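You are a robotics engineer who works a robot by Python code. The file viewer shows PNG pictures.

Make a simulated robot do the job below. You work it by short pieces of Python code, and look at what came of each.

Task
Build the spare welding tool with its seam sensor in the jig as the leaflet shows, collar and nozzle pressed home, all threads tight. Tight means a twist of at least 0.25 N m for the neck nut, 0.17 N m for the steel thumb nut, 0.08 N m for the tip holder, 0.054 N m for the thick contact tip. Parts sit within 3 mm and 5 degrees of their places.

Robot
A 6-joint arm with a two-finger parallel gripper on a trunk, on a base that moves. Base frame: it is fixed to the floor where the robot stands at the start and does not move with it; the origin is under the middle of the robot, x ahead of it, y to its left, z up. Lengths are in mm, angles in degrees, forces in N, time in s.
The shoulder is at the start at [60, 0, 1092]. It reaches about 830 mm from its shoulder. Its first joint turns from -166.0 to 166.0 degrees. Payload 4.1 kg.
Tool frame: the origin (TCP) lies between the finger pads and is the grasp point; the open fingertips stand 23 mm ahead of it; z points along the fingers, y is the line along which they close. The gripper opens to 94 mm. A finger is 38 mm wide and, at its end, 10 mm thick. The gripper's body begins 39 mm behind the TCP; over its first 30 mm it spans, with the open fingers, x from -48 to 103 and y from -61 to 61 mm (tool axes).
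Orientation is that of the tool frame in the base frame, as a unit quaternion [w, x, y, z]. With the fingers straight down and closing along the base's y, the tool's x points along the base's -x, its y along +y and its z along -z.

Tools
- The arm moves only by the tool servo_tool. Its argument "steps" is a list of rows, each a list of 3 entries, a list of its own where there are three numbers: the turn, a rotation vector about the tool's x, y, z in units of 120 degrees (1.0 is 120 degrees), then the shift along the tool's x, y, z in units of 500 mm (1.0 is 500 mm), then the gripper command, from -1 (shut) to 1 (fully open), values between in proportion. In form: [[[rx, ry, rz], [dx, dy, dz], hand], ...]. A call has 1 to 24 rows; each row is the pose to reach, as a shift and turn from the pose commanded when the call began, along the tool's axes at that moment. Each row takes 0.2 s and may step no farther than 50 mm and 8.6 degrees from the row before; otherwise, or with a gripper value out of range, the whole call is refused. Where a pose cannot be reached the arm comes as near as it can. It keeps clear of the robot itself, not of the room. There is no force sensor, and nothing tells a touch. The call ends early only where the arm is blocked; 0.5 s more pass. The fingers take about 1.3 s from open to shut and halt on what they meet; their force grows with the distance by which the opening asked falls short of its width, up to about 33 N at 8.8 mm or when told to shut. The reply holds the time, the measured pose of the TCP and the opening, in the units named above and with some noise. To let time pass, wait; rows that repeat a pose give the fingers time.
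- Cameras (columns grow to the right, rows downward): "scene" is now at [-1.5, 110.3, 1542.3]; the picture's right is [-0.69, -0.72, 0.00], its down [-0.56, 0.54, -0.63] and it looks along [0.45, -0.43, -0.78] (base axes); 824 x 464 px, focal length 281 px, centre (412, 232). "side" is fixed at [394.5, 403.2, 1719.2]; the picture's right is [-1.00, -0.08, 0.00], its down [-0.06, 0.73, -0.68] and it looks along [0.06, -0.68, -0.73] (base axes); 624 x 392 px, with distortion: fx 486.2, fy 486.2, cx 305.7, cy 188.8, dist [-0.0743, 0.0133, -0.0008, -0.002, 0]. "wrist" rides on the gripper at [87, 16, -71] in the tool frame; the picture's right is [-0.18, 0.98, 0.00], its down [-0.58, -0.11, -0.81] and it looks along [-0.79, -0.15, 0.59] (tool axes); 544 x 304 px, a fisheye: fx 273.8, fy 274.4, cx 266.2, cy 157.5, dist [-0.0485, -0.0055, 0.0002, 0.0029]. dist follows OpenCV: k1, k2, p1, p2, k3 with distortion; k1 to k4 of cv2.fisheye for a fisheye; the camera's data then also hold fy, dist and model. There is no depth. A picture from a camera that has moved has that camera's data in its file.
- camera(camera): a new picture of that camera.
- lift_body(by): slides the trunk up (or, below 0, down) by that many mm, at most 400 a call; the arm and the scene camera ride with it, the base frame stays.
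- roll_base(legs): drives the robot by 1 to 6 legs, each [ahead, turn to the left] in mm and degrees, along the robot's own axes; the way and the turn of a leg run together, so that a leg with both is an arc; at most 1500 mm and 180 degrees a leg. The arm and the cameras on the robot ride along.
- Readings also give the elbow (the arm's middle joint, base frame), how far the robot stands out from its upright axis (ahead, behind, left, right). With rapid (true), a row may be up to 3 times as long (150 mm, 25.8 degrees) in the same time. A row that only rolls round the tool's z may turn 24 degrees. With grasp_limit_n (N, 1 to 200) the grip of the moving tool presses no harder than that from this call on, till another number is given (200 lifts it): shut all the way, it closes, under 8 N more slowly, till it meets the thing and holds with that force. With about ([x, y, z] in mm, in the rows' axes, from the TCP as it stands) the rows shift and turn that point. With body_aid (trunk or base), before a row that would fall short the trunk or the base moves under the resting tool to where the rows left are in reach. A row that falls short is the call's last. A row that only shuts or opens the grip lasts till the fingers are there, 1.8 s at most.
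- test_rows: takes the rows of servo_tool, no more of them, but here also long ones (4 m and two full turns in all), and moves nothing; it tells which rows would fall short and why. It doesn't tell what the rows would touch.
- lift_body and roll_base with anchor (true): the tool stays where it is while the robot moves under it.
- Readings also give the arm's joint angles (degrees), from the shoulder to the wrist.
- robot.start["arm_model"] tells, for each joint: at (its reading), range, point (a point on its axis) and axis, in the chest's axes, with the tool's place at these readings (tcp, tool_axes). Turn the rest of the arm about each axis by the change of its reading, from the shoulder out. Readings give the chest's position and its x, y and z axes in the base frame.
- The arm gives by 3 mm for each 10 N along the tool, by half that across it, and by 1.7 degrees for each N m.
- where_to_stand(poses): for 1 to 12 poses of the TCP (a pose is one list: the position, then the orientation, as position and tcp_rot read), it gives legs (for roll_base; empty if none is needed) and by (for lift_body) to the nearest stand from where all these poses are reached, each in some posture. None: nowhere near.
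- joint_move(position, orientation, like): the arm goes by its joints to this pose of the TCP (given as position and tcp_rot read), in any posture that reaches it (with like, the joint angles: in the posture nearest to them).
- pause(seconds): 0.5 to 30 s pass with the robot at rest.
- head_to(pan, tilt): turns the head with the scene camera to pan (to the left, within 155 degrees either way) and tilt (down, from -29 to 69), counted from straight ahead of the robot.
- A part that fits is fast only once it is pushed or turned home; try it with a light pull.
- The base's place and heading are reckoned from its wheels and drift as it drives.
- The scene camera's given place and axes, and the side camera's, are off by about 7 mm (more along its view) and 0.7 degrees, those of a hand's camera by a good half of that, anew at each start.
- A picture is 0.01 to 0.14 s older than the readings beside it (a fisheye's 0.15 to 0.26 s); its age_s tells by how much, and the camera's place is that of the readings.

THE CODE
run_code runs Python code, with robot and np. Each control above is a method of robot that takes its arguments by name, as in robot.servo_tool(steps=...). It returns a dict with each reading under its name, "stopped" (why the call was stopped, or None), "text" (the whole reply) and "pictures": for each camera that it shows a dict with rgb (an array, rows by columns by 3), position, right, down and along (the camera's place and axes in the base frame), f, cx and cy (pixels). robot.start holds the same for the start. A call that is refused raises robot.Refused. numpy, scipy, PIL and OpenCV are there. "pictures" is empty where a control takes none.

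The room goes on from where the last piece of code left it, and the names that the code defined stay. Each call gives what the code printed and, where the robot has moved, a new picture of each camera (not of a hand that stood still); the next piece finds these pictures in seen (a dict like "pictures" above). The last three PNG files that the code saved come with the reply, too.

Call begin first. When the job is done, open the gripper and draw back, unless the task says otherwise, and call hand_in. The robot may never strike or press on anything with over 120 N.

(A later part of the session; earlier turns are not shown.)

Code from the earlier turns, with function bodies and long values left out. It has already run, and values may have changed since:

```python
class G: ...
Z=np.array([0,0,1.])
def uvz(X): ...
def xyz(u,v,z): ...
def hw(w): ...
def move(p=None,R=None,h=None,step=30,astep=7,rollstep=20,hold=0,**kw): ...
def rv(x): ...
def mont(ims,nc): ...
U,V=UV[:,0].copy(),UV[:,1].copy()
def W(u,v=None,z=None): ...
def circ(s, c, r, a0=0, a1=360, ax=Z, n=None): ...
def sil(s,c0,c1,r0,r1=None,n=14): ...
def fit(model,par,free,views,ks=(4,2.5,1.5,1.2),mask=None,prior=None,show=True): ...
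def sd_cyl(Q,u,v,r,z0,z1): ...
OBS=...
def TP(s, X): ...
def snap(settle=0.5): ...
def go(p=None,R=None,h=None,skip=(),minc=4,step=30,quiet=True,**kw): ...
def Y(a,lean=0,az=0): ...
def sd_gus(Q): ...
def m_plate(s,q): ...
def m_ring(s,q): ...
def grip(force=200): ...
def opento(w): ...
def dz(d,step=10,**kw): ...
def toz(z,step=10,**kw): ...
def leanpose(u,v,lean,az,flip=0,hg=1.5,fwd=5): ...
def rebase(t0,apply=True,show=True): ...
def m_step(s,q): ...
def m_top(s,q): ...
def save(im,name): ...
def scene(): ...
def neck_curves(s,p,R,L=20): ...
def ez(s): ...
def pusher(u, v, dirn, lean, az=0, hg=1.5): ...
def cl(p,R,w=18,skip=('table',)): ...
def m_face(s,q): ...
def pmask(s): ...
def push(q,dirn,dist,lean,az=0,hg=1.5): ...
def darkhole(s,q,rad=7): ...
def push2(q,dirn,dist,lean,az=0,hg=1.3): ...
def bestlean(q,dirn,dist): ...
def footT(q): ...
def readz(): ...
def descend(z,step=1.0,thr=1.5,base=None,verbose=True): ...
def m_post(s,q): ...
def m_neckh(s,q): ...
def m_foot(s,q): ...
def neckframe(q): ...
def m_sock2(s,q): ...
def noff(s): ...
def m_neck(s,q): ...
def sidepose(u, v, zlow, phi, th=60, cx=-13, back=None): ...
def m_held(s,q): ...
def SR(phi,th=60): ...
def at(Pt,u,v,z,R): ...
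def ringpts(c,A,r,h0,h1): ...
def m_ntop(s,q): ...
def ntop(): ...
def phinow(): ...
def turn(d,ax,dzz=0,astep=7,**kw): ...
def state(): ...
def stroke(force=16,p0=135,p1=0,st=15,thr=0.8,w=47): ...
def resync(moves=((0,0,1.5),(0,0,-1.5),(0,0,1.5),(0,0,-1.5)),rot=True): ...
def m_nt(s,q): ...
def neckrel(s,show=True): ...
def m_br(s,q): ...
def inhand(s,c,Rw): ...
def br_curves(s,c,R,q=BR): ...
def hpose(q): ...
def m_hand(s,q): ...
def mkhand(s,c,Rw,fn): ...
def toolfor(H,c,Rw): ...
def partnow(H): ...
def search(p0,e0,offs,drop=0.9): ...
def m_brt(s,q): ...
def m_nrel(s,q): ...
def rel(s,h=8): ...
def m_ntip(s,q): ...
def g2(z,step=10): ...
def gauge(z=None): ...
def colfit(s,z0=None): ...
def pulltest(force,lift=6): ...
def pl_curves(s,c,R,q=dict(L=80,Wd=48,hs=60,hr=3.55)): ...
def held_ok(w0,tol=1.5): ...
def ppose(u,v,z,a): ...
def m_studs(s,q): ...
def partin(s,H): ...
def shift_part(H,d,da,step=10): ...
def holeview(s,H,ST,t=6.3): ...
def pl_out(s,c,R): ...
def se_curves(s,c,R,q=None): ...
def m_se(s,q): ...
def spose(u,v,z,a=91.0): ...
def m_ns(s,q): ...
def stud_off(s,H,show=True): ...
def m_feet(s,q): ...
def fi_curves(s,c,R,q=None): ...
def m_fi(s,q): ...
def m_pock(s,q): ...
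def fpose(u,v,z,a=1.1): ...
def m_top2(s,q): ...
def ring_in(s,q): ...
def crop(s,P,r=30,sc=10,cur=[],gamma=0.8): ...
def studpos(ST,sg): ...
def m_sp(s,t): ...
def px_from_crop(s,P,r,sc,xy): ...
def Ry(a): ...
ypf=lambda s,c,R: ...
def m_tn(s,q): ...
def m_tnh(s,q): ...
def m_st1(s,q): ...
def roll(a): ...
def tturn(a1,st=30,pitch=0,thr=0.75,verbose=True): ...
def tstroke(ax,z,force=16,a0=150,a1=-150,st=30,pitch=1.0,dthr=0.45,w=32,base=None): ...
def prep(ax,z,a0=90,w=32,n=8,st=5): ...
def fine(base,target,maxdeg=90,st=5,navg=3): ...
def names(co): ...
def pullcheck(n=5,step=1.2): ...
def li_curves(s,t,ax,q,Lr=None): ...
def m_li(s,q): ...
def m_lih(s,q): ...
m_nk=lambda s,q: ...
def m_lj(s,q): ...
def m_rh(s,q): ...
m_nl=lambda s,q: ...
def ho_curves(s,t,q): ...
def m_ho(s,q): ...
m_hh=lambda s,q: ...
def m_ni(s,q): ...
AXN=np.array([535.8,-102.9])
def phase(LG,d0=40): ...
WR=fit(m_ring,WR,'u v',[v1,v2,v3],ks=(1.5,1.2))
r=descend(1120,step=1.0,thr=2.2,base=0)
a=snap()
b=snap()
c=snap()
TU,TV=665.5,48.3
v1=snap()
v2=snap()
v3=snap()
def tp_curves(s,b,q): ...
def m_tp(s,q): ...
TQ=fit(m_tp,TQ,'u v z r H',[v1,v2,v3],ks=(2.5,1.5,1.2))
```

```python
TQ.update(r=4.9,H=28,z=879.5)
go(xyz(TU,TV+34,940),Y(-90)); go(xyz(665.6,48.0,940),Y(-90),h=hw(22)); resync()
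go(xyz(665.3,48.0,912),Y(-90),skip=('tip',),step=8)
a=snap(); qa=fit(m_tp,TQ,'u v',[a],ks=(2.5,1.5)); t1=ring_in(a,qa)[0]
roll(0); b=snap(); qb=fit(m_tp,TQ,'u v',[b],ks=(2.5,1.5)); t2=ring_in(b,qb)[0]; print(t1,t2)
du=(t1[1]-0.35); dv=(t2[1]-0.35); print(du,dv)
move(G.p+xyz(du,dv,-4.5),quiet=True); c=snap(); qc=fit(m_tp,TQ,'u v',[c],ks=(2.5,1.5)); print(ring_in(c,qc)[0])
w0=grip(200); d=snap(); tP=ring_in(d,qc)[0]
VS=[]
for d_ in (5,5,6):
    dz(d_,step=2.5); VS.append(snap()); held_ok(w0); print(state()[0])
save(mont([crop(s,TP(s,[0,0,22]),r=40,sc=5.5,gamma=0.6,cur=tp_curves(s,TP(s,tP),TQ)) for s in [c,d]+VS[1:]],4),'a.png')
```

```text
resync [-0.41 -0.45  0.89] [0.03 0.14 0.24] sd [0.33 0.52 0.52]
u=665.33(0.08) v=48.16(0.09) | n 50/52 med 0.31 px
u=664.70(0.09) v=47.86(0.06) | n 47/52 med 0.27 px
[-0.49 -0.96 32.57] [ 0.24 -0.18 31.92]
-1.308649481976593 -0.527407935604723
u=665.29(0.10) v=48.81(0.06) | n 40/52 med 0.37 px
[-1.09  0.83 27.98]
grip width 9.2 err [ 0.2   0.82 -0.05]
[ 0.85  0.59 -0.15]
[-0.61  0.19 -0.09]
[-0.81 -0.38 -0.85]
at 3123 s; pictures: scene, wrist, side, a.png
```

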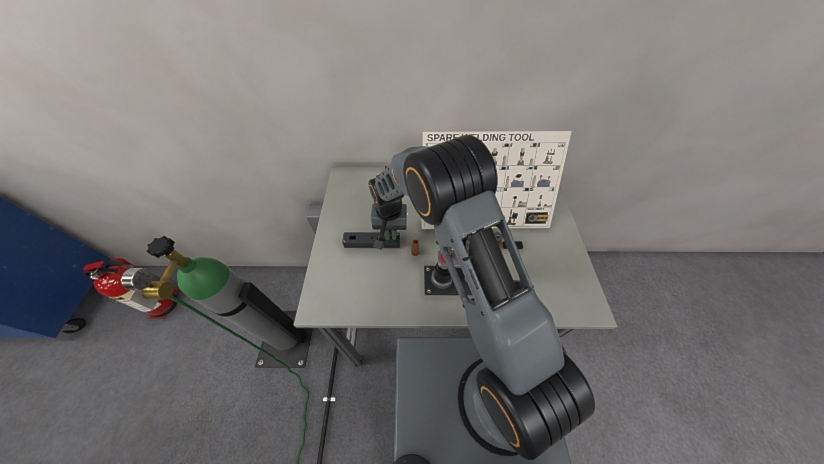

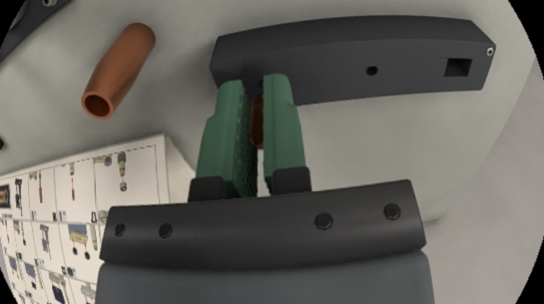

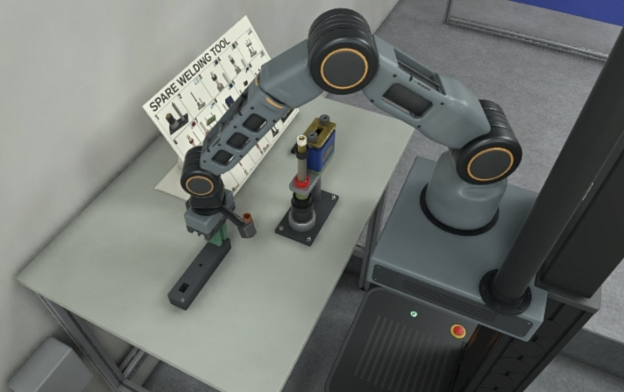

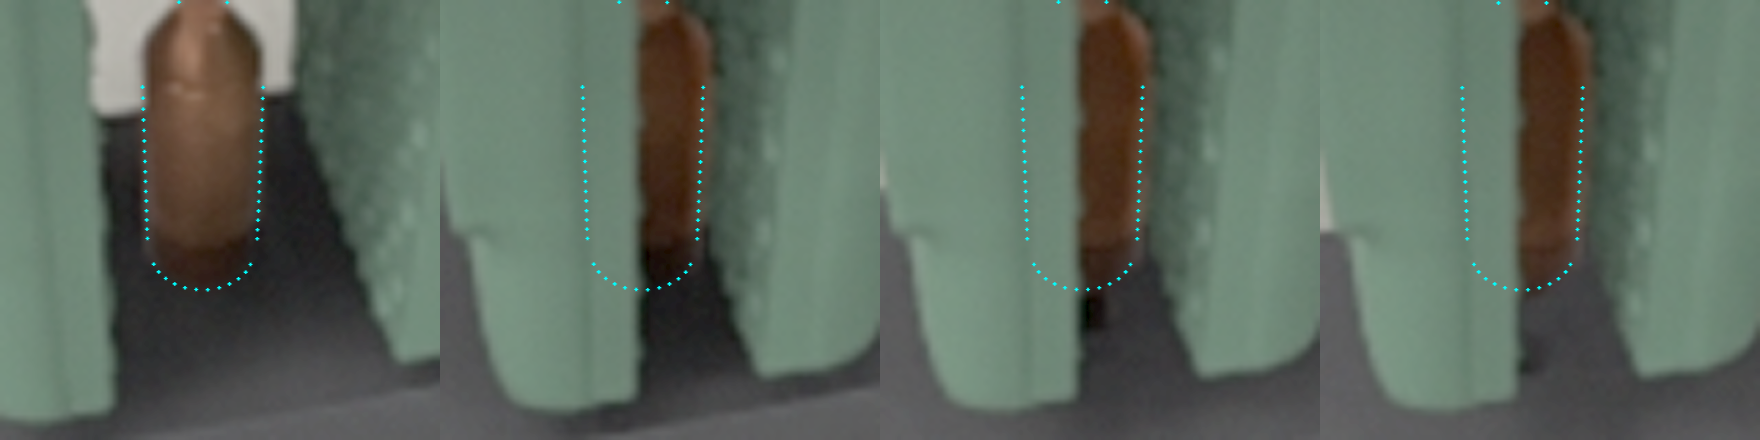

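```python
OBS.pop('tip',None); G.held=np.array([[tP[0],0.35,z] for z in np.arange(0,39,6.)])
dz(20,step=8); go(G.p+xyz(-110,0,30)); s1=snap(); held_ok(w0)
tP[1]=0.3
save(mont([crop(s1,TP(s1,[0,0,18]),r=44,sc=10,gamma=0.7,cur=cu) for cu in ([],tp_curves(s1,TP(s1,tP),dict(TQ,Ls=8,rs=2.5))+sil(s1,TP(s1,tP)-Z*8,TP(s1,tP)-Z*2,2.5,n=6))],2),'a.png')
```

```text
at 3125 s; pictures: scene, wrist, side, a.png
```

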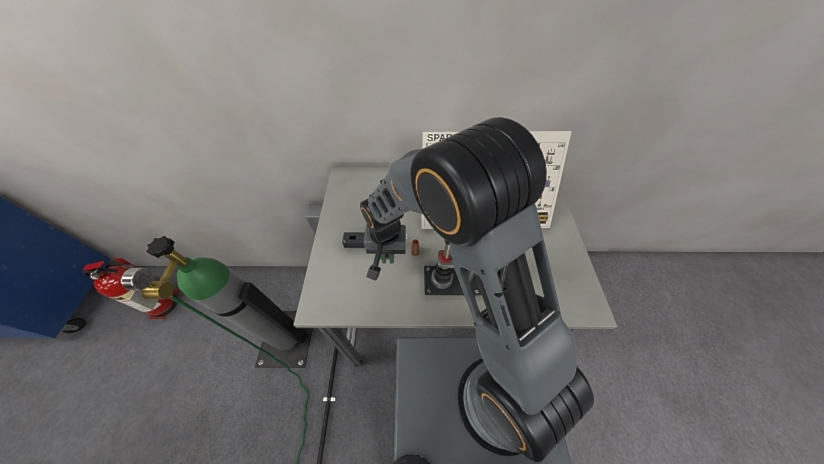

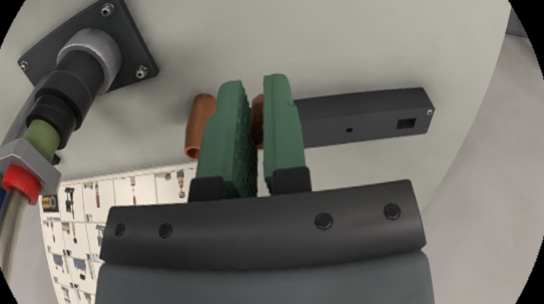

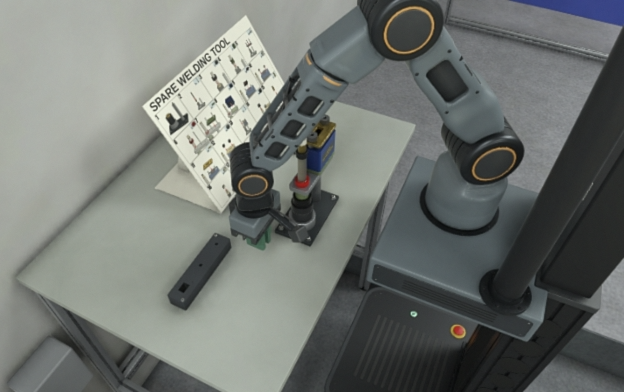

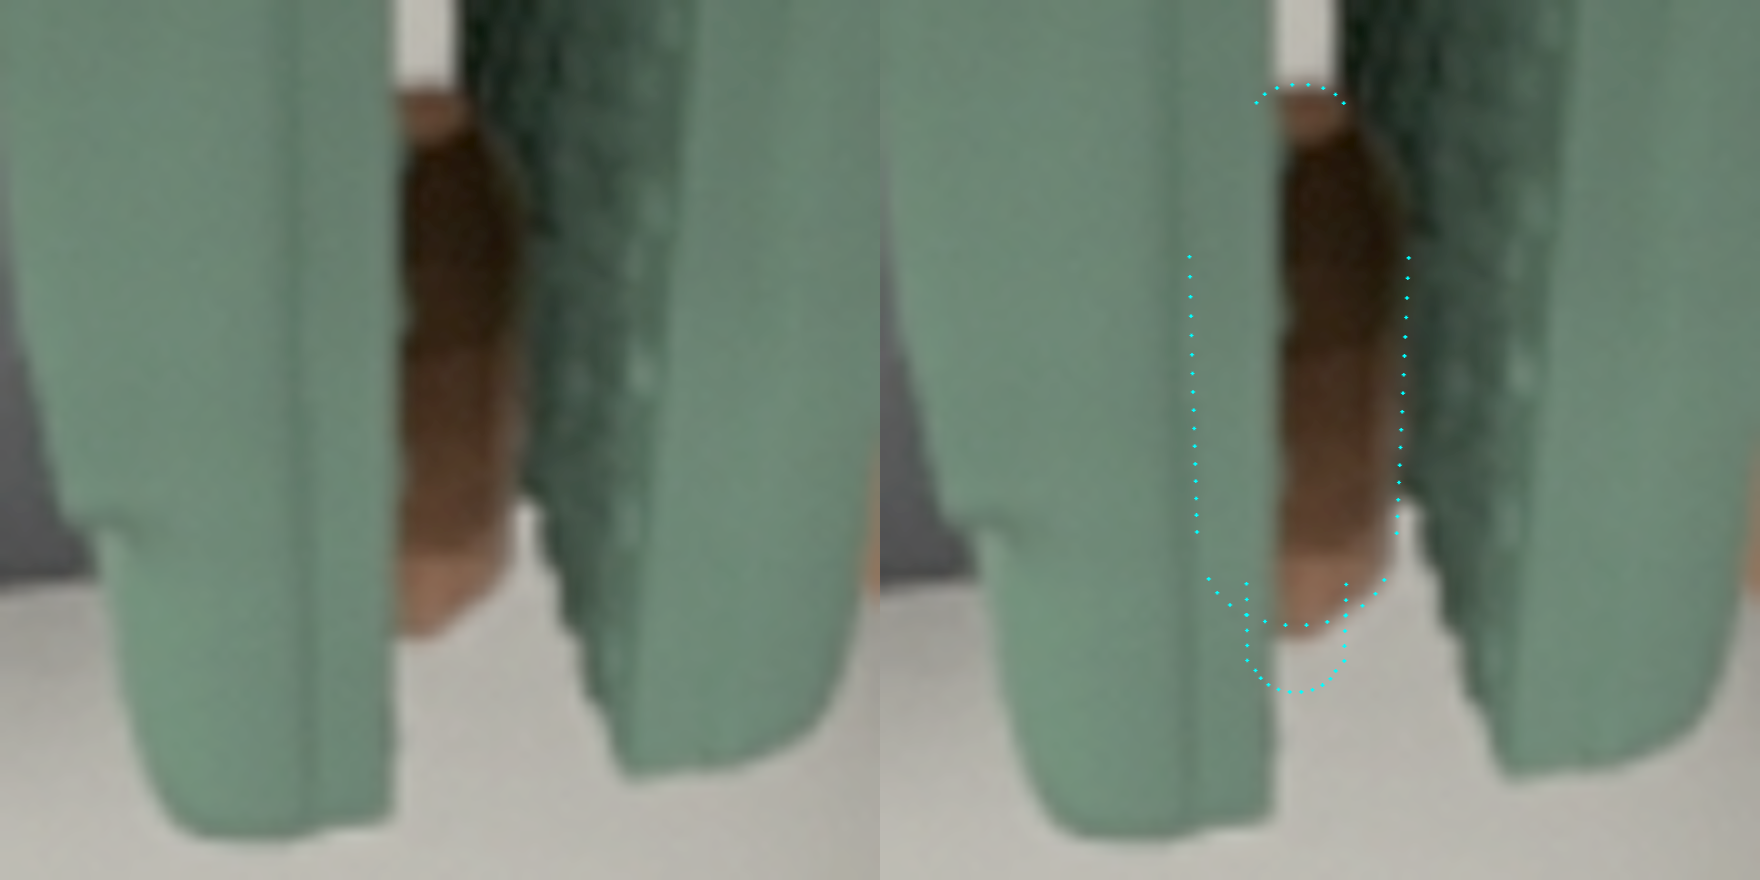

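```python
go(xyz(555,47,1185),Y(0),step=25); held_ok(w0)
go(at(tP,*AXN,1150,Y(0)),Y(0),step=20)
go(at(tP,*AXN,1110+4.5+14,Y(0)),Y(0),step=10); resync(); held_ok(w0)
def m_wj(s,q):
    c=W(q['u'],q['v'],q['z']); w_=c-Z*0.8; i_=c-Z*31
    return [circ(s,c,5.9,n=36),circ(s,w_-Z*10,8.9,-70,70)]+sil(s,w_-Z*8.5,w_-Z*1.5,9,n=6)+[circ(s,i_-Z*13.2,11.9,-70,70)]+sil(s,i_-Z*11,i_-Z*2,11.9,n=8)+sil(s,c-Z*28,c-Z*14,7.9,n=8)
RS=[];VS=[]
for a_ in (-90,0,90,150):
    roll(a_); s=snap(); q=fit(m_wj,dict(u=535.8,v=-102.7,z=1109.85),'u v',[s],ks=(2.5,1.5,1.2),show=False); t_=ring_in(s,q)[0]; RS.append((a_,*t_)); VS.append((s,q)); print(a_,t_,round(q['u'],1),round(q['v'],1))
def solve_axis(RS):
    # apparent tool coords = centre + rotated world offset
    A_=[];b_=[]
    for a_,x,y,z in RS:
        M=(Y(a_).T@np.stack([U,V],1))[:2]; A_.append(np.hstack([np.eye(2),M])); b_+= [x,y]
    sol=np.linalg.lstsq(np.vstack(A_),np.array(b_),rcond=None)[0]; print('centre',sol[:2],'offset uv',sol[2:],'res',(np.vstack(A_)@sol-b_).round(2)); return sol
sol=solve_axis(RS)
save(mont([crop(s,W(*AXN,1105),r=40,sc=5.5,gamma=0.7,cur=m_wj(s,q)) for s,q in VS],4),'a.png')
```

```text
resync [-1.82  0.44 -0.59] [ 0.05 -0.32 -0.28] sd [0.14 0.46 0.6 ]
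-90 [-0.23  3.05 45.77] 536.1 -102.8
0 [-3.22  0.17 45.74] 536.5 -102.5
90 [ 0.01 -2.65 46.23] 535.8 -102.3
150 [ 2.4  -1.17 45.94] 535.3 -102.7
centre [-0.17  0.21] offset uv [ 2.92 -0.09] res [-0.03  0.09  0.13 -0.05 -0.09 -0.05 -0.    0.01]
at 3142 s; pictures: scene, wrist, side, a.png
```

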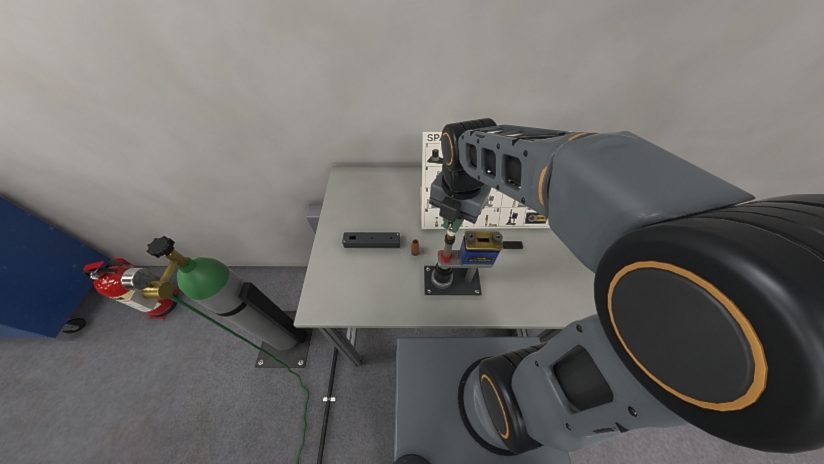

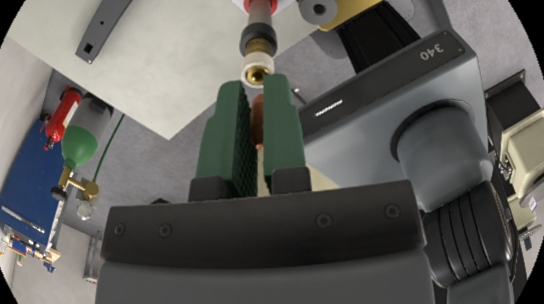

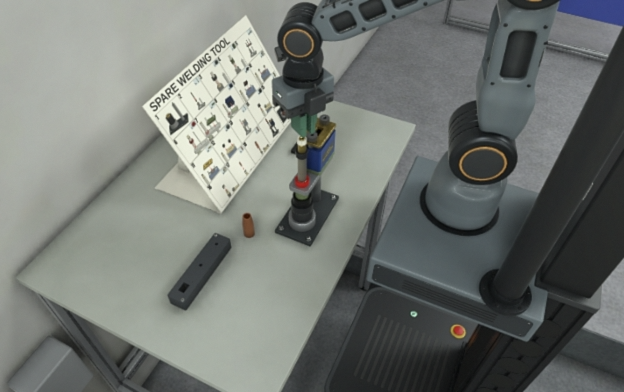

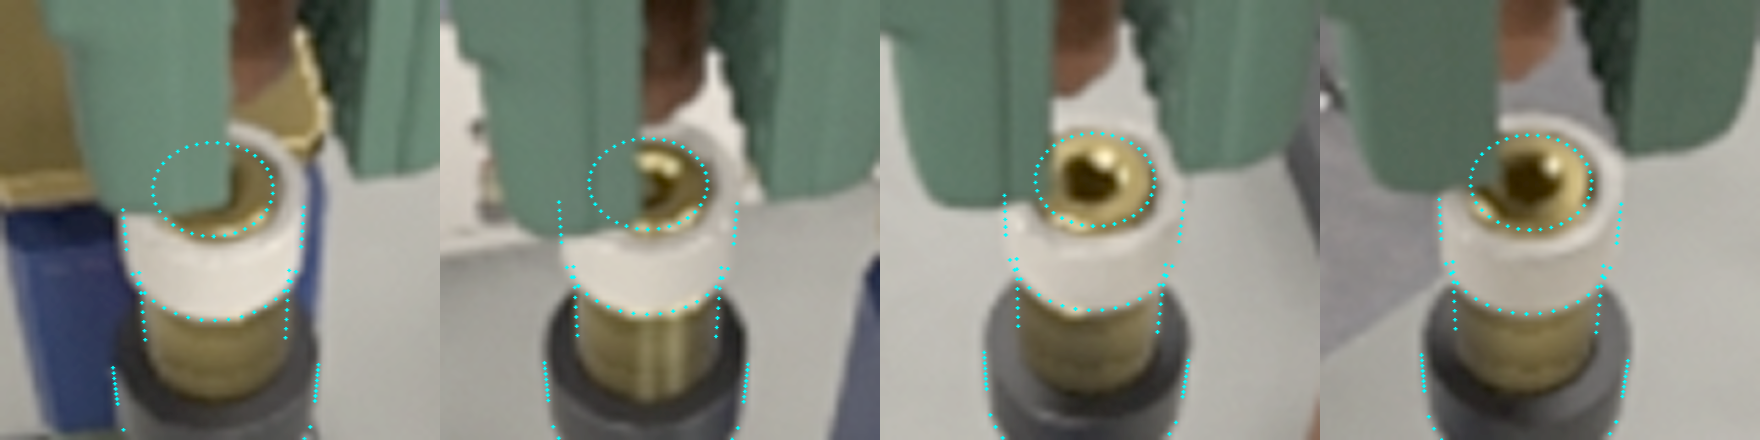

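```python
move(G.p+xyz(3.44,-0.39,1147-G.p[2]),quiet=True,step=4); s=snap(); q=fit(m_wj,dict(u=535.8,v=-102.7,z=1109.85),'u v',[s],ks=(2.5,1.5,1.2),show=False); print(ring_in(s,q)[0])
dz(-2.5); s2=snap(); q2=fit(m_wj,q,'u v',[s2],ks=(2.5,1.5,1.2),show=False); print(ring_in(s2,q2)[0],uvz(G.p))
save(mont([crop(s_,TP(s_,[0,0,30]),r=30,sc=11,gamma=0.7,cur=cu) for s_,cu in ((s,m_wj(s,q)),(s2,m_wj(s2,q2)))],2),'a.png')
```

```text
[-0.95 -0.84 37.19]
[-1.21 -0.57 34.89] [ 536.37 -103.15 1144.5 ]
at 3145 s; pictures: scene, wrist, side, a.png
```

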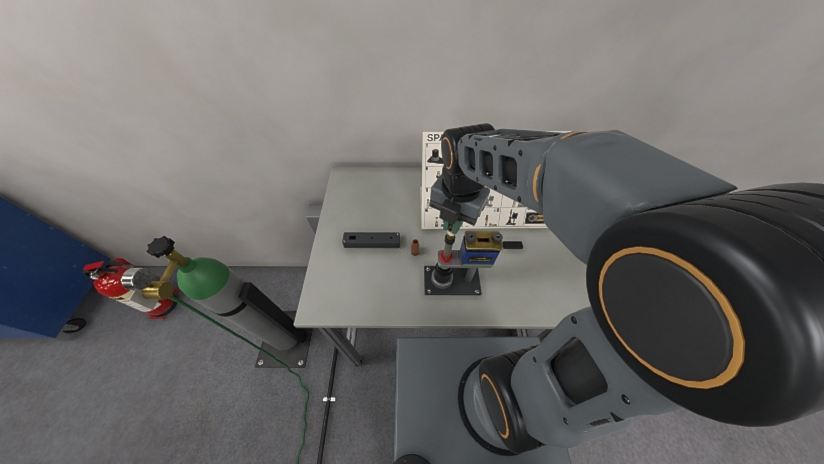

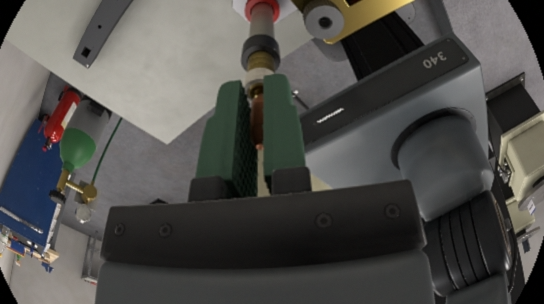

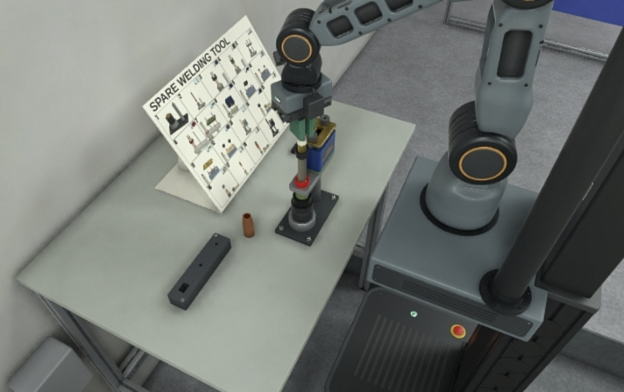

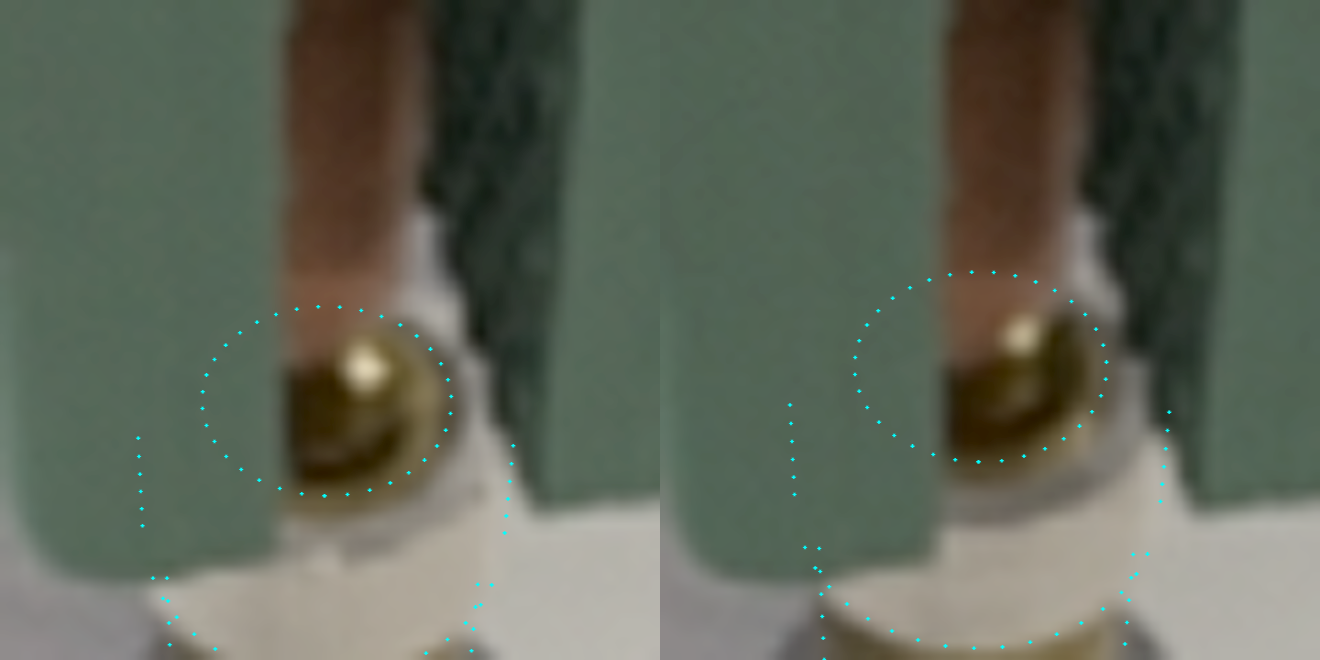

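```python
p_=G.p+G.R@np.array([-0.2,-0.9,0]); move(p_+Z*2,quiet=True); move(p_,quiet=True)
s2=snap(); q2=fit(m_wj,q,'u v',[s2],ks=(2.5,1.5,1.2),show=False); print(ring_in(s2,q2)[0],uvz(G.p))
r=descend(1135,step=1.0,thr=1.9); s3=snap(); q3=fit(m_wj,q,'u v',[s3],ks=(2.5,1.5,1.2),show=False); print(r,ring_in(s3,q3)[0],G.last['width'])
save(mont([crop(s_,TP(s_,[0,0,24]),r=36,sc=9,gamma=0.7,cur=cu+tp_curves(s_,TP(s_,tP),TQ)) for s_,cu in ((s2,m_wj(s2,q2)),(s3,m_wj(s3,q3)))],2),'a.png')
```

```text
[-1.52  0.83 34.85] [ 536.65 -102.27 1144.5 ]
contact [(1143.5, -0.9), (1142.5, -0.9), (1141.5, 0.1), (1140.5, 1.1), (1139.5, 2.0)] lat [ 0.42 -0.94] -> z 1141.8
1141.8303823765773 [-0.88 -0.18 31.98] 9.2
at 3152 s; pictures: scene, wrist, side, a.png
```

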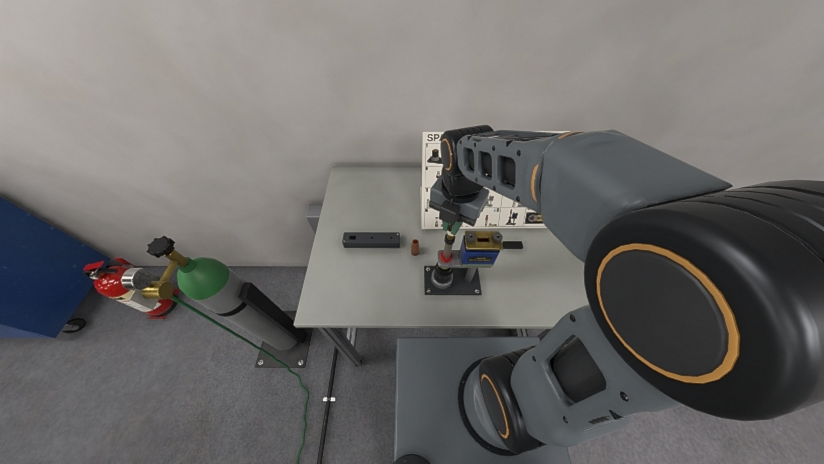

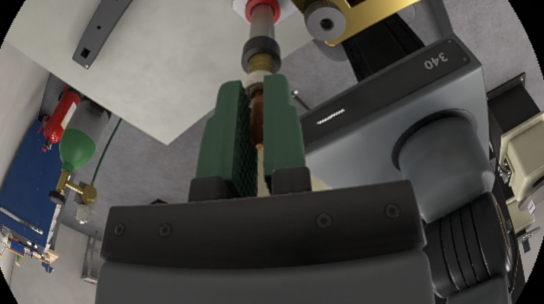

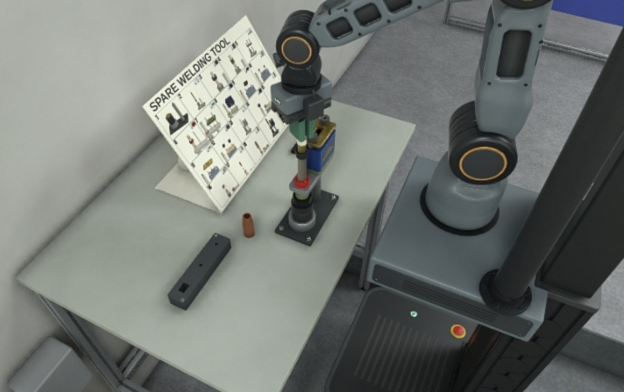

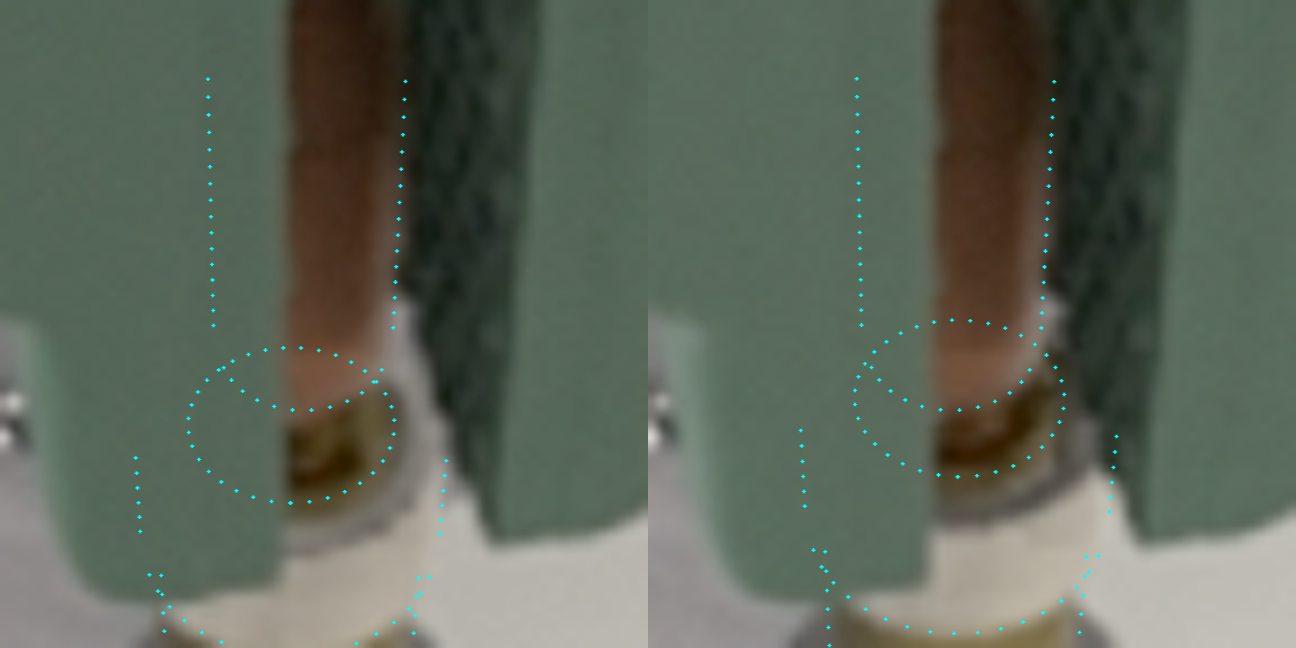

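```python
def tturn(a1,st=30,pitch=0,thr=0.75,verbose=True,off=None):
    L=[]
    e,a=state(); L.append((phinow(),G.p[2]+e[2],e[2],a[2],e[0],e[1],G.last['width']))
    ax=uvz(G.p+(G.R@np.array([*off,0]) if off is not None else 0))[:2]
    while phinow()>a1+0.5:
        d=min(st,phinow()-a1)
        if pitch: turn(-d,ax,dzz=-pitch*d/360,astep=7.5)
        else: roll(phinow()-d)
        e,a=state(); L.append((phinow(),G.p[2]+e[2],e[2],a[2],e[0],e[1],G.last['width']))
        if a[2]>thr: break
    L=np.array(L)
    if verbose:
        for n,i,k in (('phi',0,0),('z',1,1),('ez',2,1),('tw',3,2),('eu',4,1),('ev',5,1),('w',6,1)): print(n.ljust(3),np.round(L[:,i],k).tolist())
    return L
move(G.p+xyz(0.1,-0.6,0),quiet=True,tol=12)
LG=tturn(-150,pitch=1.0,st=50,off=(-0.6,0))
o=pullcheck(n=4)
toz(o[1][1]-0.2,tol=12); print(state(),G.last['width'],uvz(G.p)); a=snap()
save(crop(a,TP(a,[0,0,22]),r=40,sc=8,gamma=0.6,cur=tp_curves(a,TP(a,tP),TQ)),'a.png')
```

```text
phi [150.0, 100.0, 50.0, 0.0, -50.0, -100.0, -150.0]
z   [1141.8, 1141.2, 1140.8, 1141.3, 1141.6, 1141.4, 1140.8]
ez  [2.3, 1.9, 1.6, 2.2, 2.6, 2.6, 2.2]
tw  [0.28, 0.04, -0.05, 0.13, 0.19, 0.02, 0.24]
eu  [0.2, -0.8, 0.2, -0.7, -0.4, 0.2, 0.1]
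ev  [-0.4, -0.3, -1.1, 0.4, 0.2, -0.1, -0.1]
w   [9.2, 9.2, 9.2, 9.2, 9.2, 9.2, 8.6]
[(1139.9, 1140.9, 1.0), (1141.1, 1140.9, -0.2), (1142.3, 1140.9, -1.4), (1143.5, 1140.9, -2.6)]
(array([0.21, 0.08, 0.15]), array([-0.25, -0.11,  0.26])) 8.6 [ 536.75 -102.27 1140.7 ]
at 3171 s; pictures: scene, wrist, side, a.png
```

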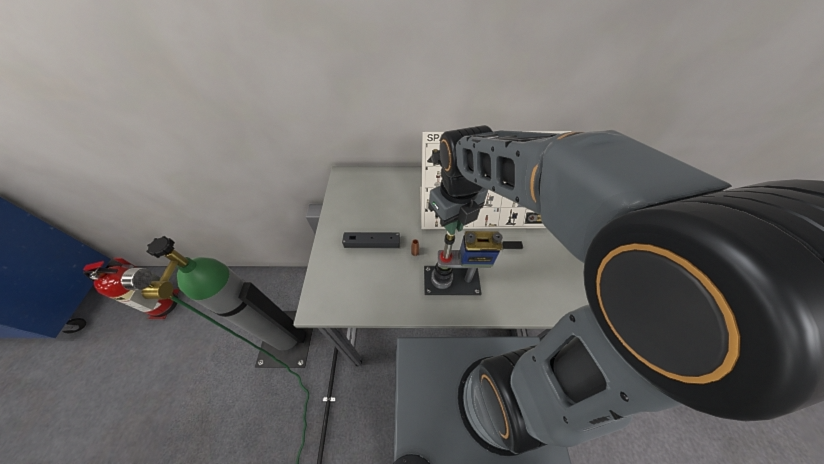

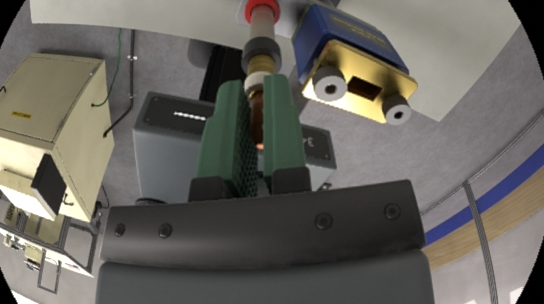

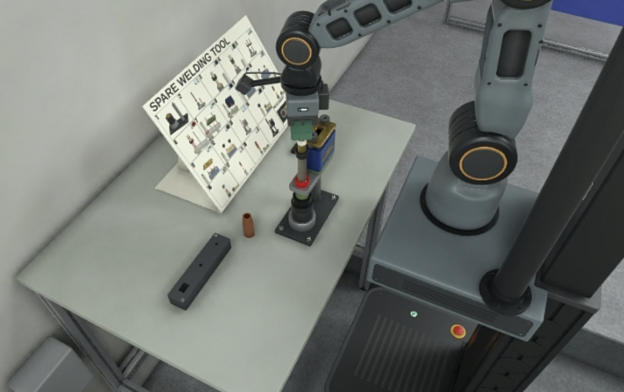

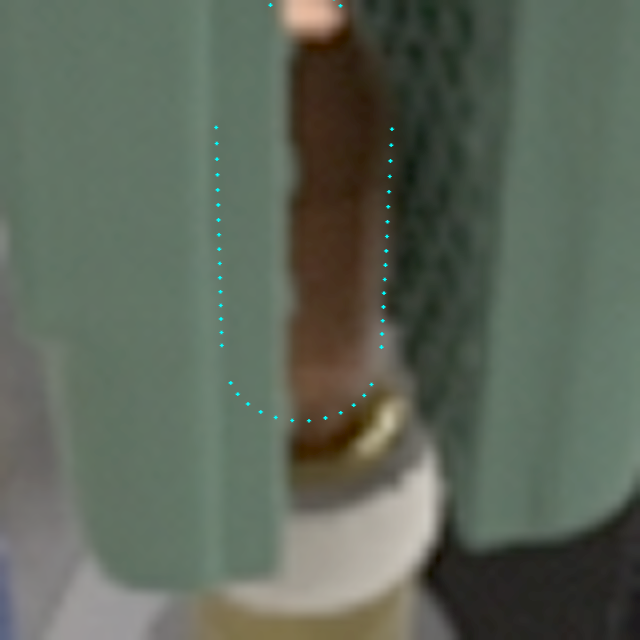

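```python
AXT=np.array([536.2,-102.7]); zc=1140.3; G.held=None; VS=[]
def tstroke(ax,z,force=16,a0=150,a1=-150,st=30,pitch=1.0,dthr=0.45,w=32,pics=None):
    opento(w); roll(a0+8); roll(a0)
    E=[];A=[]
    for m in (1.5,-1.5,1.5):
        dz(m,tol=12); e,a=state(); E.append(e); A.append(a)
    e=np.mean(E,0); a=np.mean(A,0); G.p=G.p+xyz(*e); G.R=rv(xyz(*a))@G.R
    move(xyz(ax[0],ax[1],z),Y(phinow()),quiet=True,tol=12)
    print('resync',e,a)
    if pics is not None: pics.append(snap())
    move(h=-1,quiet=True,grasp_limit_n=force); G.last=robot.pause(seconds=0.7)
    return tturn(a1,st=st,pitch=pitch,thr=dthr)
for k in range(5):
    LG=tstroke(AXT,zc,st=37.5,dthr=0.5,w=22,pics=VS)
    zc=max(1137.5,zc-0.8)
    if phinow()>-149 or np.ptp(LG[:,6])>0.25: break
print(k)
save(mont([crop(s,W(*AXT,1117),r=36,sc=5,gamma=0.6) for s in VS],5),'a.png')
```

```text
resync [ 0.12  0.56 -0.77] [-0.07  0.08  0.21]
phi [150.0, 113.0, 75.0, 38.0, 0.0, -37.0, -75.0, -112.0, -150.0]
z   [1141.6, 1142.0, 1141.9, 1142.0, 1141.4, 1140.9, 1140.6, 1140.3, 1140.5]
ez  [1.3, 1.8, 1.8, 2.0, 1.5, 1.1, 0.9, 0.7, 1.0]
tw  [0.02, -0.24, -0.18, 0.06, -0.01, -0.06, -0.44, -0.33, -0.14]
eu  [0.6, 0.6, 1.2, 0.4, 0.9, -0.5, -0.8, -1.5, -0.8]
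ev  [-0.5, -0.2, -0.1, -0.0, -0.5, -0.6, -0.4, -1.2, -0.7]
w   [9.1, 9.1, 9.1, 9.1, 9.1, 9.1, 9.1, 9.1, 9.1]
resync [-0.19 -1.    0.66] [-0.09 -0.1  -0.16]
phi [150.0, 112.0, 75.0, 37.0, -0.0, -38.0, -75.0, -113.0, -150.0]
z   [1139.9, 1140.3, 1140.1, 1140.0, 1140.0, 1139.8, 1140.1, 1139.4, 1139.3]
ez  [0.4, 0.9, 0.8, 0.8, 0.9, 0.8, 1.2, 0.7, 0.6]
tw  [0.01, 0.1, -0.2, -0.06, -0.17, -0.14, -0.3, -0.13, -0.11]
eu  [-1.1, -0.2, -0.9, -0.3, -0.4, -1.0, -0.5, -0.8, -0.1]
ev  [-0.5, -0.4, -0.7, -0.1, 0.2, 0.3, -0.1, -0.2, -0.3]
w   [9.3, 9.3, 9.3, 9.3, 9.3, 9.3, 9.3, 9.3, 9.3]
resync [0.76 0.87 0.57] [0.07 0.16 0.16]
phi [150.0, 113.0, 75.0, 38.0, 0.0, -37.0, -75.0, -112.0, -150.0]
z   [1137.9, 1138.7, 1137.8, 1137.1, 1137.6, 1137.5, 1137.3, 1136.8, 1137.4]
ez  [-0.8, 0.1, -0.7, -1.3, -0.7, -0.6, -0.8, -1.2, -0.5]
tw  [-0.03, -0.2, -0.44, 0.25, -0.13, -0.02, -0.26, -0.21, -0.42]
eu  [-0.9, -0.5, -0.7, -0.2, -0.2, 0.4, 0.8, -0.4, -0.6]
ev  [0.3, -0.0, 0.3, 0.7, 0.3, -0.3, -0.3, -0.8, -0.2]
w   [8.9, 8.9, 8.9, 8.9, 8.9, 8.9, 8.9, 8.9, 8.9]
resync [ 0.29 -0.25  0.28] [-0.04  0.19 -0.04]
phi [150.0, 112.0, 75.0, 37.0, -0.0, -38.0, -75.0, -113.0, -150.0]
z   [1136.6, 1136.8, 1137.1, 1136.5, 1137.0, 1136.7, 1137.0, 1136.0, 1137.3]
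ez  [-1.3, -1.0, -0.6, -1.0, -0.5, -0.7, -0.3, -1.1, 0.3]
tw  [-0.01, -0.18, -0.35, -0.13, -0.35, -0.31, -0.36, 0.08, 0.18]
eu  [-1.1, -1.3, -0.0, 0.4, 0.4, 0.5, 0.0, 0.8, -0.7]
ev  [0.5, 0.5, 1.1, 0.5, 0.3, -0.1, -0.3, -0.1, -0.5]
w   [8.9, 8.9, 8.9, 8.9, 8.9, 8.9, 8.9, 8.9, 9.2]
3
at 3280 s; pictures: scene, wrist, side, a.png
```

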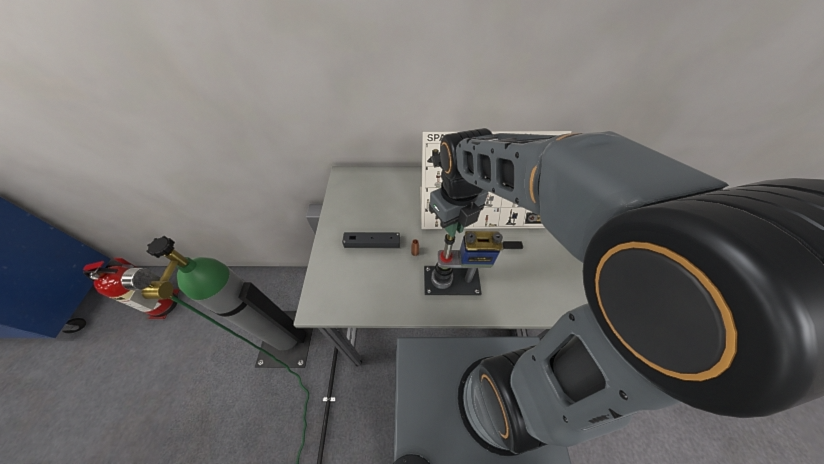

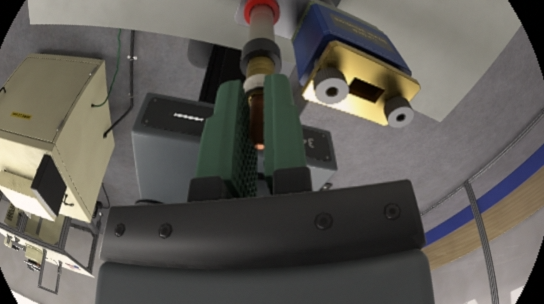

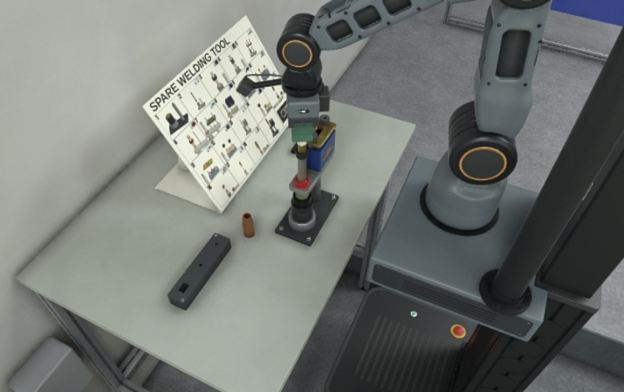

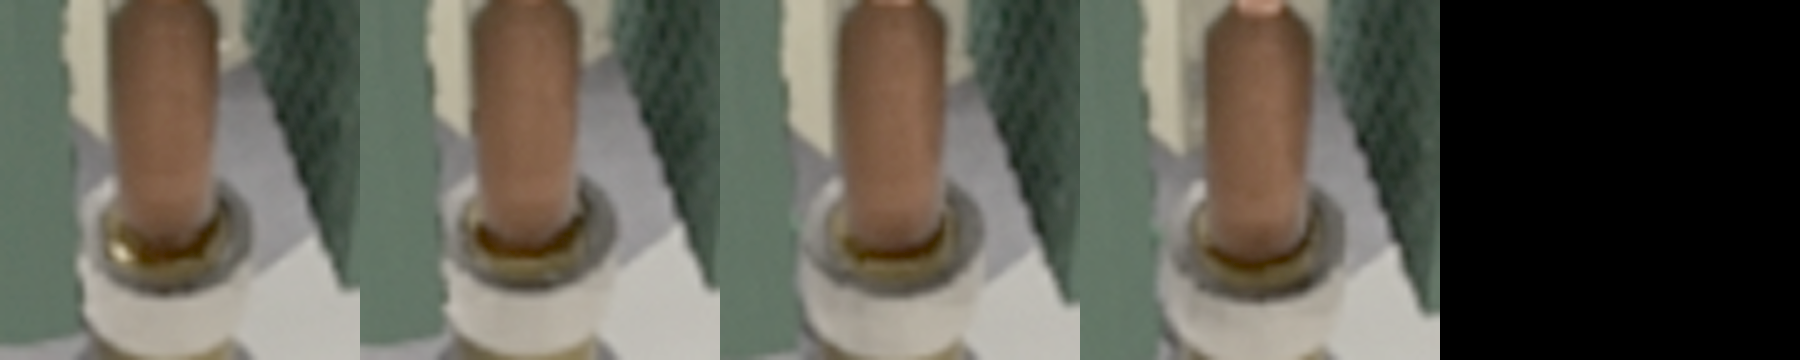

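```python
B0=prep(AXT,1137.0,a0=90,w=22,n=16,st=3); a=snap()
move(h=-1,quiet=True,grasp_limit_n=200); G.last=robot.pause(seconds=0.7); print(G.last['width'],state(),phinow())
LG=fine(B0,0.3,maxdeg=150,st=3,navg=5)
phase(LG,60)
opento(22); B1=[]
for i in range(10): roll(phinow()-3); B1.append(state()[1][2])
print('baseline after',np.mean(B1).round(2),np.std(B1).round(2)); b=snap()
save(mont([crop(s,W(*AXT,1118),r=40,sc=8,gamma=0.6) for s in (a,b)],2),'a.png')
```

```text
baseline 0.03 sd 0.03 [ 0.03  0.01  0.02  0.    0.02  0.06  0.04  0.02  0.03 -0.03  0.    0.03  0.09  0.04  0.09  0.04]
9.0 (array([-0.17,  1.45, -1.81]), array([ 0.28, -0.11,  0.05])) 90.0
deg [3.0, 6.0, 9.0, 12.0, 15.0, 18.0, 21.0, 24.0, 27.0, 30.0, 33.0, 36.0, 39.0, 42.0, 45.0, 48.0, 51.0, 54.0, 57.0, 60.0, 63.0, 66.0, 69.0, 72.0, 75.0, 78.0, 81.0, 84.0, 87.0, 90.0, 93.0, 96.0, 99.0, 102.0, 105.0, 108.0, 111.0, 114.0, 117.0, 120.0, 123.0, 126.0, 129.0, 132.0, 135.0, 138.0, 141.0, 144.0, 147.0, 150.0]
Nm  [0.12, 0.16, -0.04, -0.15, 0.06, 0.01, 0.09, 0.13, 0.0, -0.09, 0.08, 0.06, 0.11, 0.06, 0.15, -0.06, -0.04, 0.01, -0.13, 0.14, 0.06, 0.12, 0.08, 0.17, -0.03, 0.11, 0.11, -0.02, -0.09, 0.06, 0.12, -0.05, -0.02, -0.06, -0.15, 0.12, 0.12, 0.18, 0.05, 0.17, 0.21, -0.09, 0.13, -0.02, 0.1, 0.22, -0.04, 0.05, -0.07, 0.07]
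w   [8.4, 8.8, 8.7, 8.6, 9.1, 9.1, 9.1, 8.7, 9.1, 9.1, 8.8, 8.9, 8.9, 8.9, 8.9, 8.7, 9.0, 8.6, 8.9, 8.8, 8.8, 8.8, 8.7, 8.9, 8.9, 8.7, 8.8, 8.8, 8.8, 8.8, 8.9, 8.9, 8.7, 8.9, 8.9, 8.9, 8.9, 8.6, 8.9, 8.9, 8.8, 8.7, 8.7, 8.7, 8.7, 8.8, 8.7, 8.7, 9.0, 9.0]
eu  [0.4, 0.1, 0.2, 0.2, 0.4, 0.2, 0.0, -0.1, 0.1, 0.1, 1.2, 1.5, 1.2, 1.7, 1.7, 0.8, 1.8, 1.5, 1.7, 0.9, 0.8, 0.8, 1.1, 1.6, 2.5, 2.5, 2.0, 1.6, 1.1, 1.3, 1.3, 1.6, 1.2, 1.0, 0.5, 0.6, 0.7, 0.5, 0.5, 0.1, 0.9, 0.6, 0.9, -0.1, 0.2, 0.5, 0.5, 0.2, -0.2, 0.2]
ev  [2.1, 2.1, 2.1, 1.3, 2.1, 1.4, 1.2, 2.0, 1.3, 1.5, 0.9, 1.1, 1.1, 0.8, 0.6, 1.0, 0.6, 0.6, 1.3, 1.3, 1.0, 1.0, 0.6, 0.6, 0.8, 1.0, 0.6, 0.7, 0.2, -0.1, 0.9, 0.2, 0.2, 0.3, 0.2, -0.8, -1.3, -0.8, -0.8, -0.9, -0.9, -0.1, -0.1, -0.7, 0.4, 0.1, 0.0, 0.5, 0.3, 0.7]
ez  [-1.9, -1.8, -1.6, -2.0, -1.5, -1.4, -1.8, -0.7, -0.7, -1.2, -0.9, -1.2, -0.5, -0.9, -1.0, -1.2, -0.8, -1.2, -1.0, -0.5, -1.1, -0.4, -0.6, -0.5, -0.6, -0.3, -0.6, -0.8, -0.6, -0.3, -0.8, -0.9, -0.9, -0.5, -0.4, -0.9, 0.2, -0.1, -0.3, -0.2, 0.1, -0.8, -0.5, -0.6, 0.1, -0.6, -0.3, -0.0, -0.1, -0.6]
0.0 0.1 8.9 | 3.0 0.13 8.83 | 6.0 -0.01 8.8 | 9.0 0.06 8.7 | 12.0 0.03 8.83 | 15.0 -0.02 8.83 | 18.0 0.15 8.8 | 21.0 0.06 8.8 | 24.0 0.07 8.7 | 27.0 -0.04 8.9 | mean 0.055
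baseline after 0.15 0.03
at 3371 s; pictures: scene, wrist, side, a.png
```

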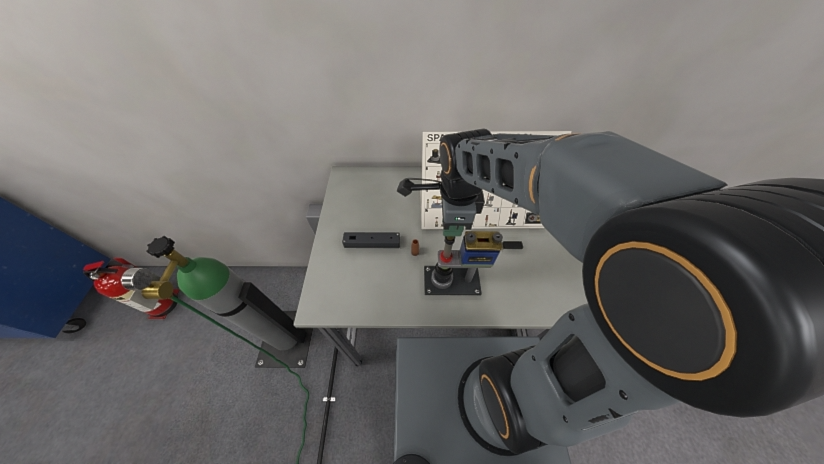

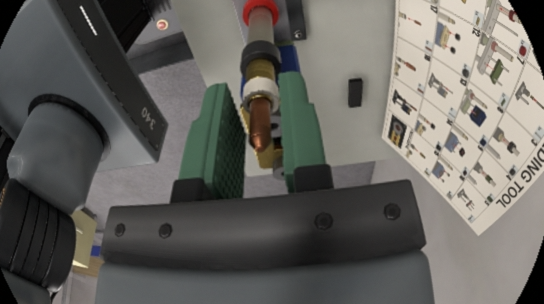

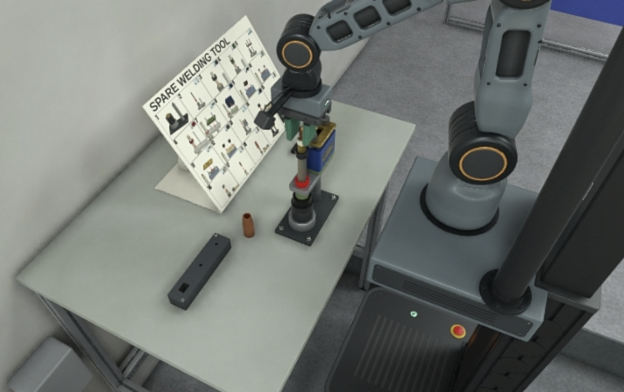

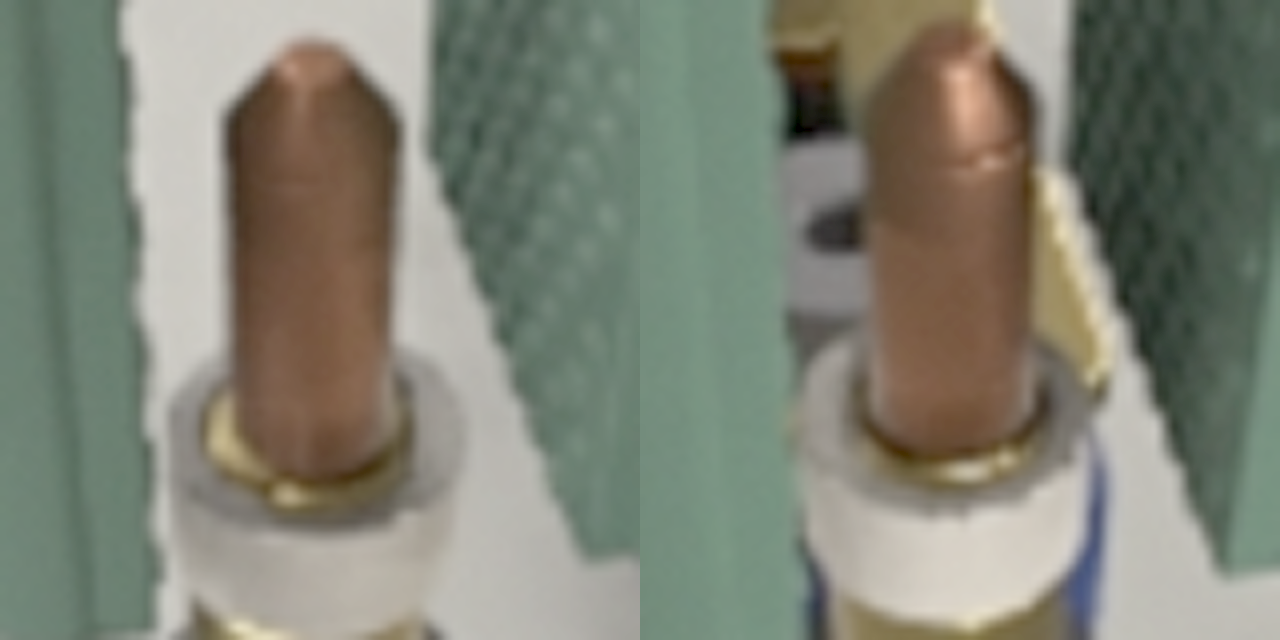

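```python
def recenter(ax,z):
    E=[]
    for m in (1.5,-1.5,1.5,-1.5):
        dz(m,tol=12); E.append(state()[0])
    G.p=G.p+xyz(*np.mean(E,0)); move(xyz(ax[0],ax[1],z+2),quiet=True,tol=12); toz(z,tol=12); print('recentre',np.mean(E,0))
roll(150); recenter(AXT,1136.5)
out=[]
for i in range(10):
    move(h=-1,quiet=True,grasp_limit_n=200); G.last=robot.pause(seconds=0.6)
    roll(phinow()-8); e1,a1=state(); w_=G.last['width']
    opento(18); e2,a2=state()
    roll(phinow()-5); e3,a3=state()
    out.append((phinow(),w_,a1[2],a2[2],a3[2],*(e2-e1)))
out=np.array(out); print(out.round(2)); print(out[:,2:5].mean(0))
```

```text
recentre [ 0.74  1.35 -1.42]
[[137.     8.9    0.08   0.08   0.13   0.43   0.42   0.9 ]
 [124.     9.2    0.04   0.04   0.17  -0.7   -0.1   -0.05]
 [111.     9.     0.01   0.     0.13   0.8   -0.4   -0.4 ]
 [ 98.     9.1    0.03   0.03  -0.14  -0.01   0.05   0.  ]
 [ 85.     8.5   -0.04  -0.05   0.01  -0.03  -0.02  -0.05]
 [ 72.     8.7    0.15   0.15   0.16  -0.04   0.09  -0.05]
 [ 59.     9.2    0.07   0.15   0.32  -0.47   1.46  -0.43]
 [ 46.     8.8   -0.04  -0.04   0.06   0.01  -0.01   0.  ]
 [ 33.     8.7    0.02  -0.04   0.07  -0.15  -0.41   0.77]
 [ 20.     8.8    0.24  -0.33   0.22  -0.63  -0.51  -1.29]]
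[ 0.06 -0.    0.11]
at 3430 s; pictures: scene, wrist, side
```

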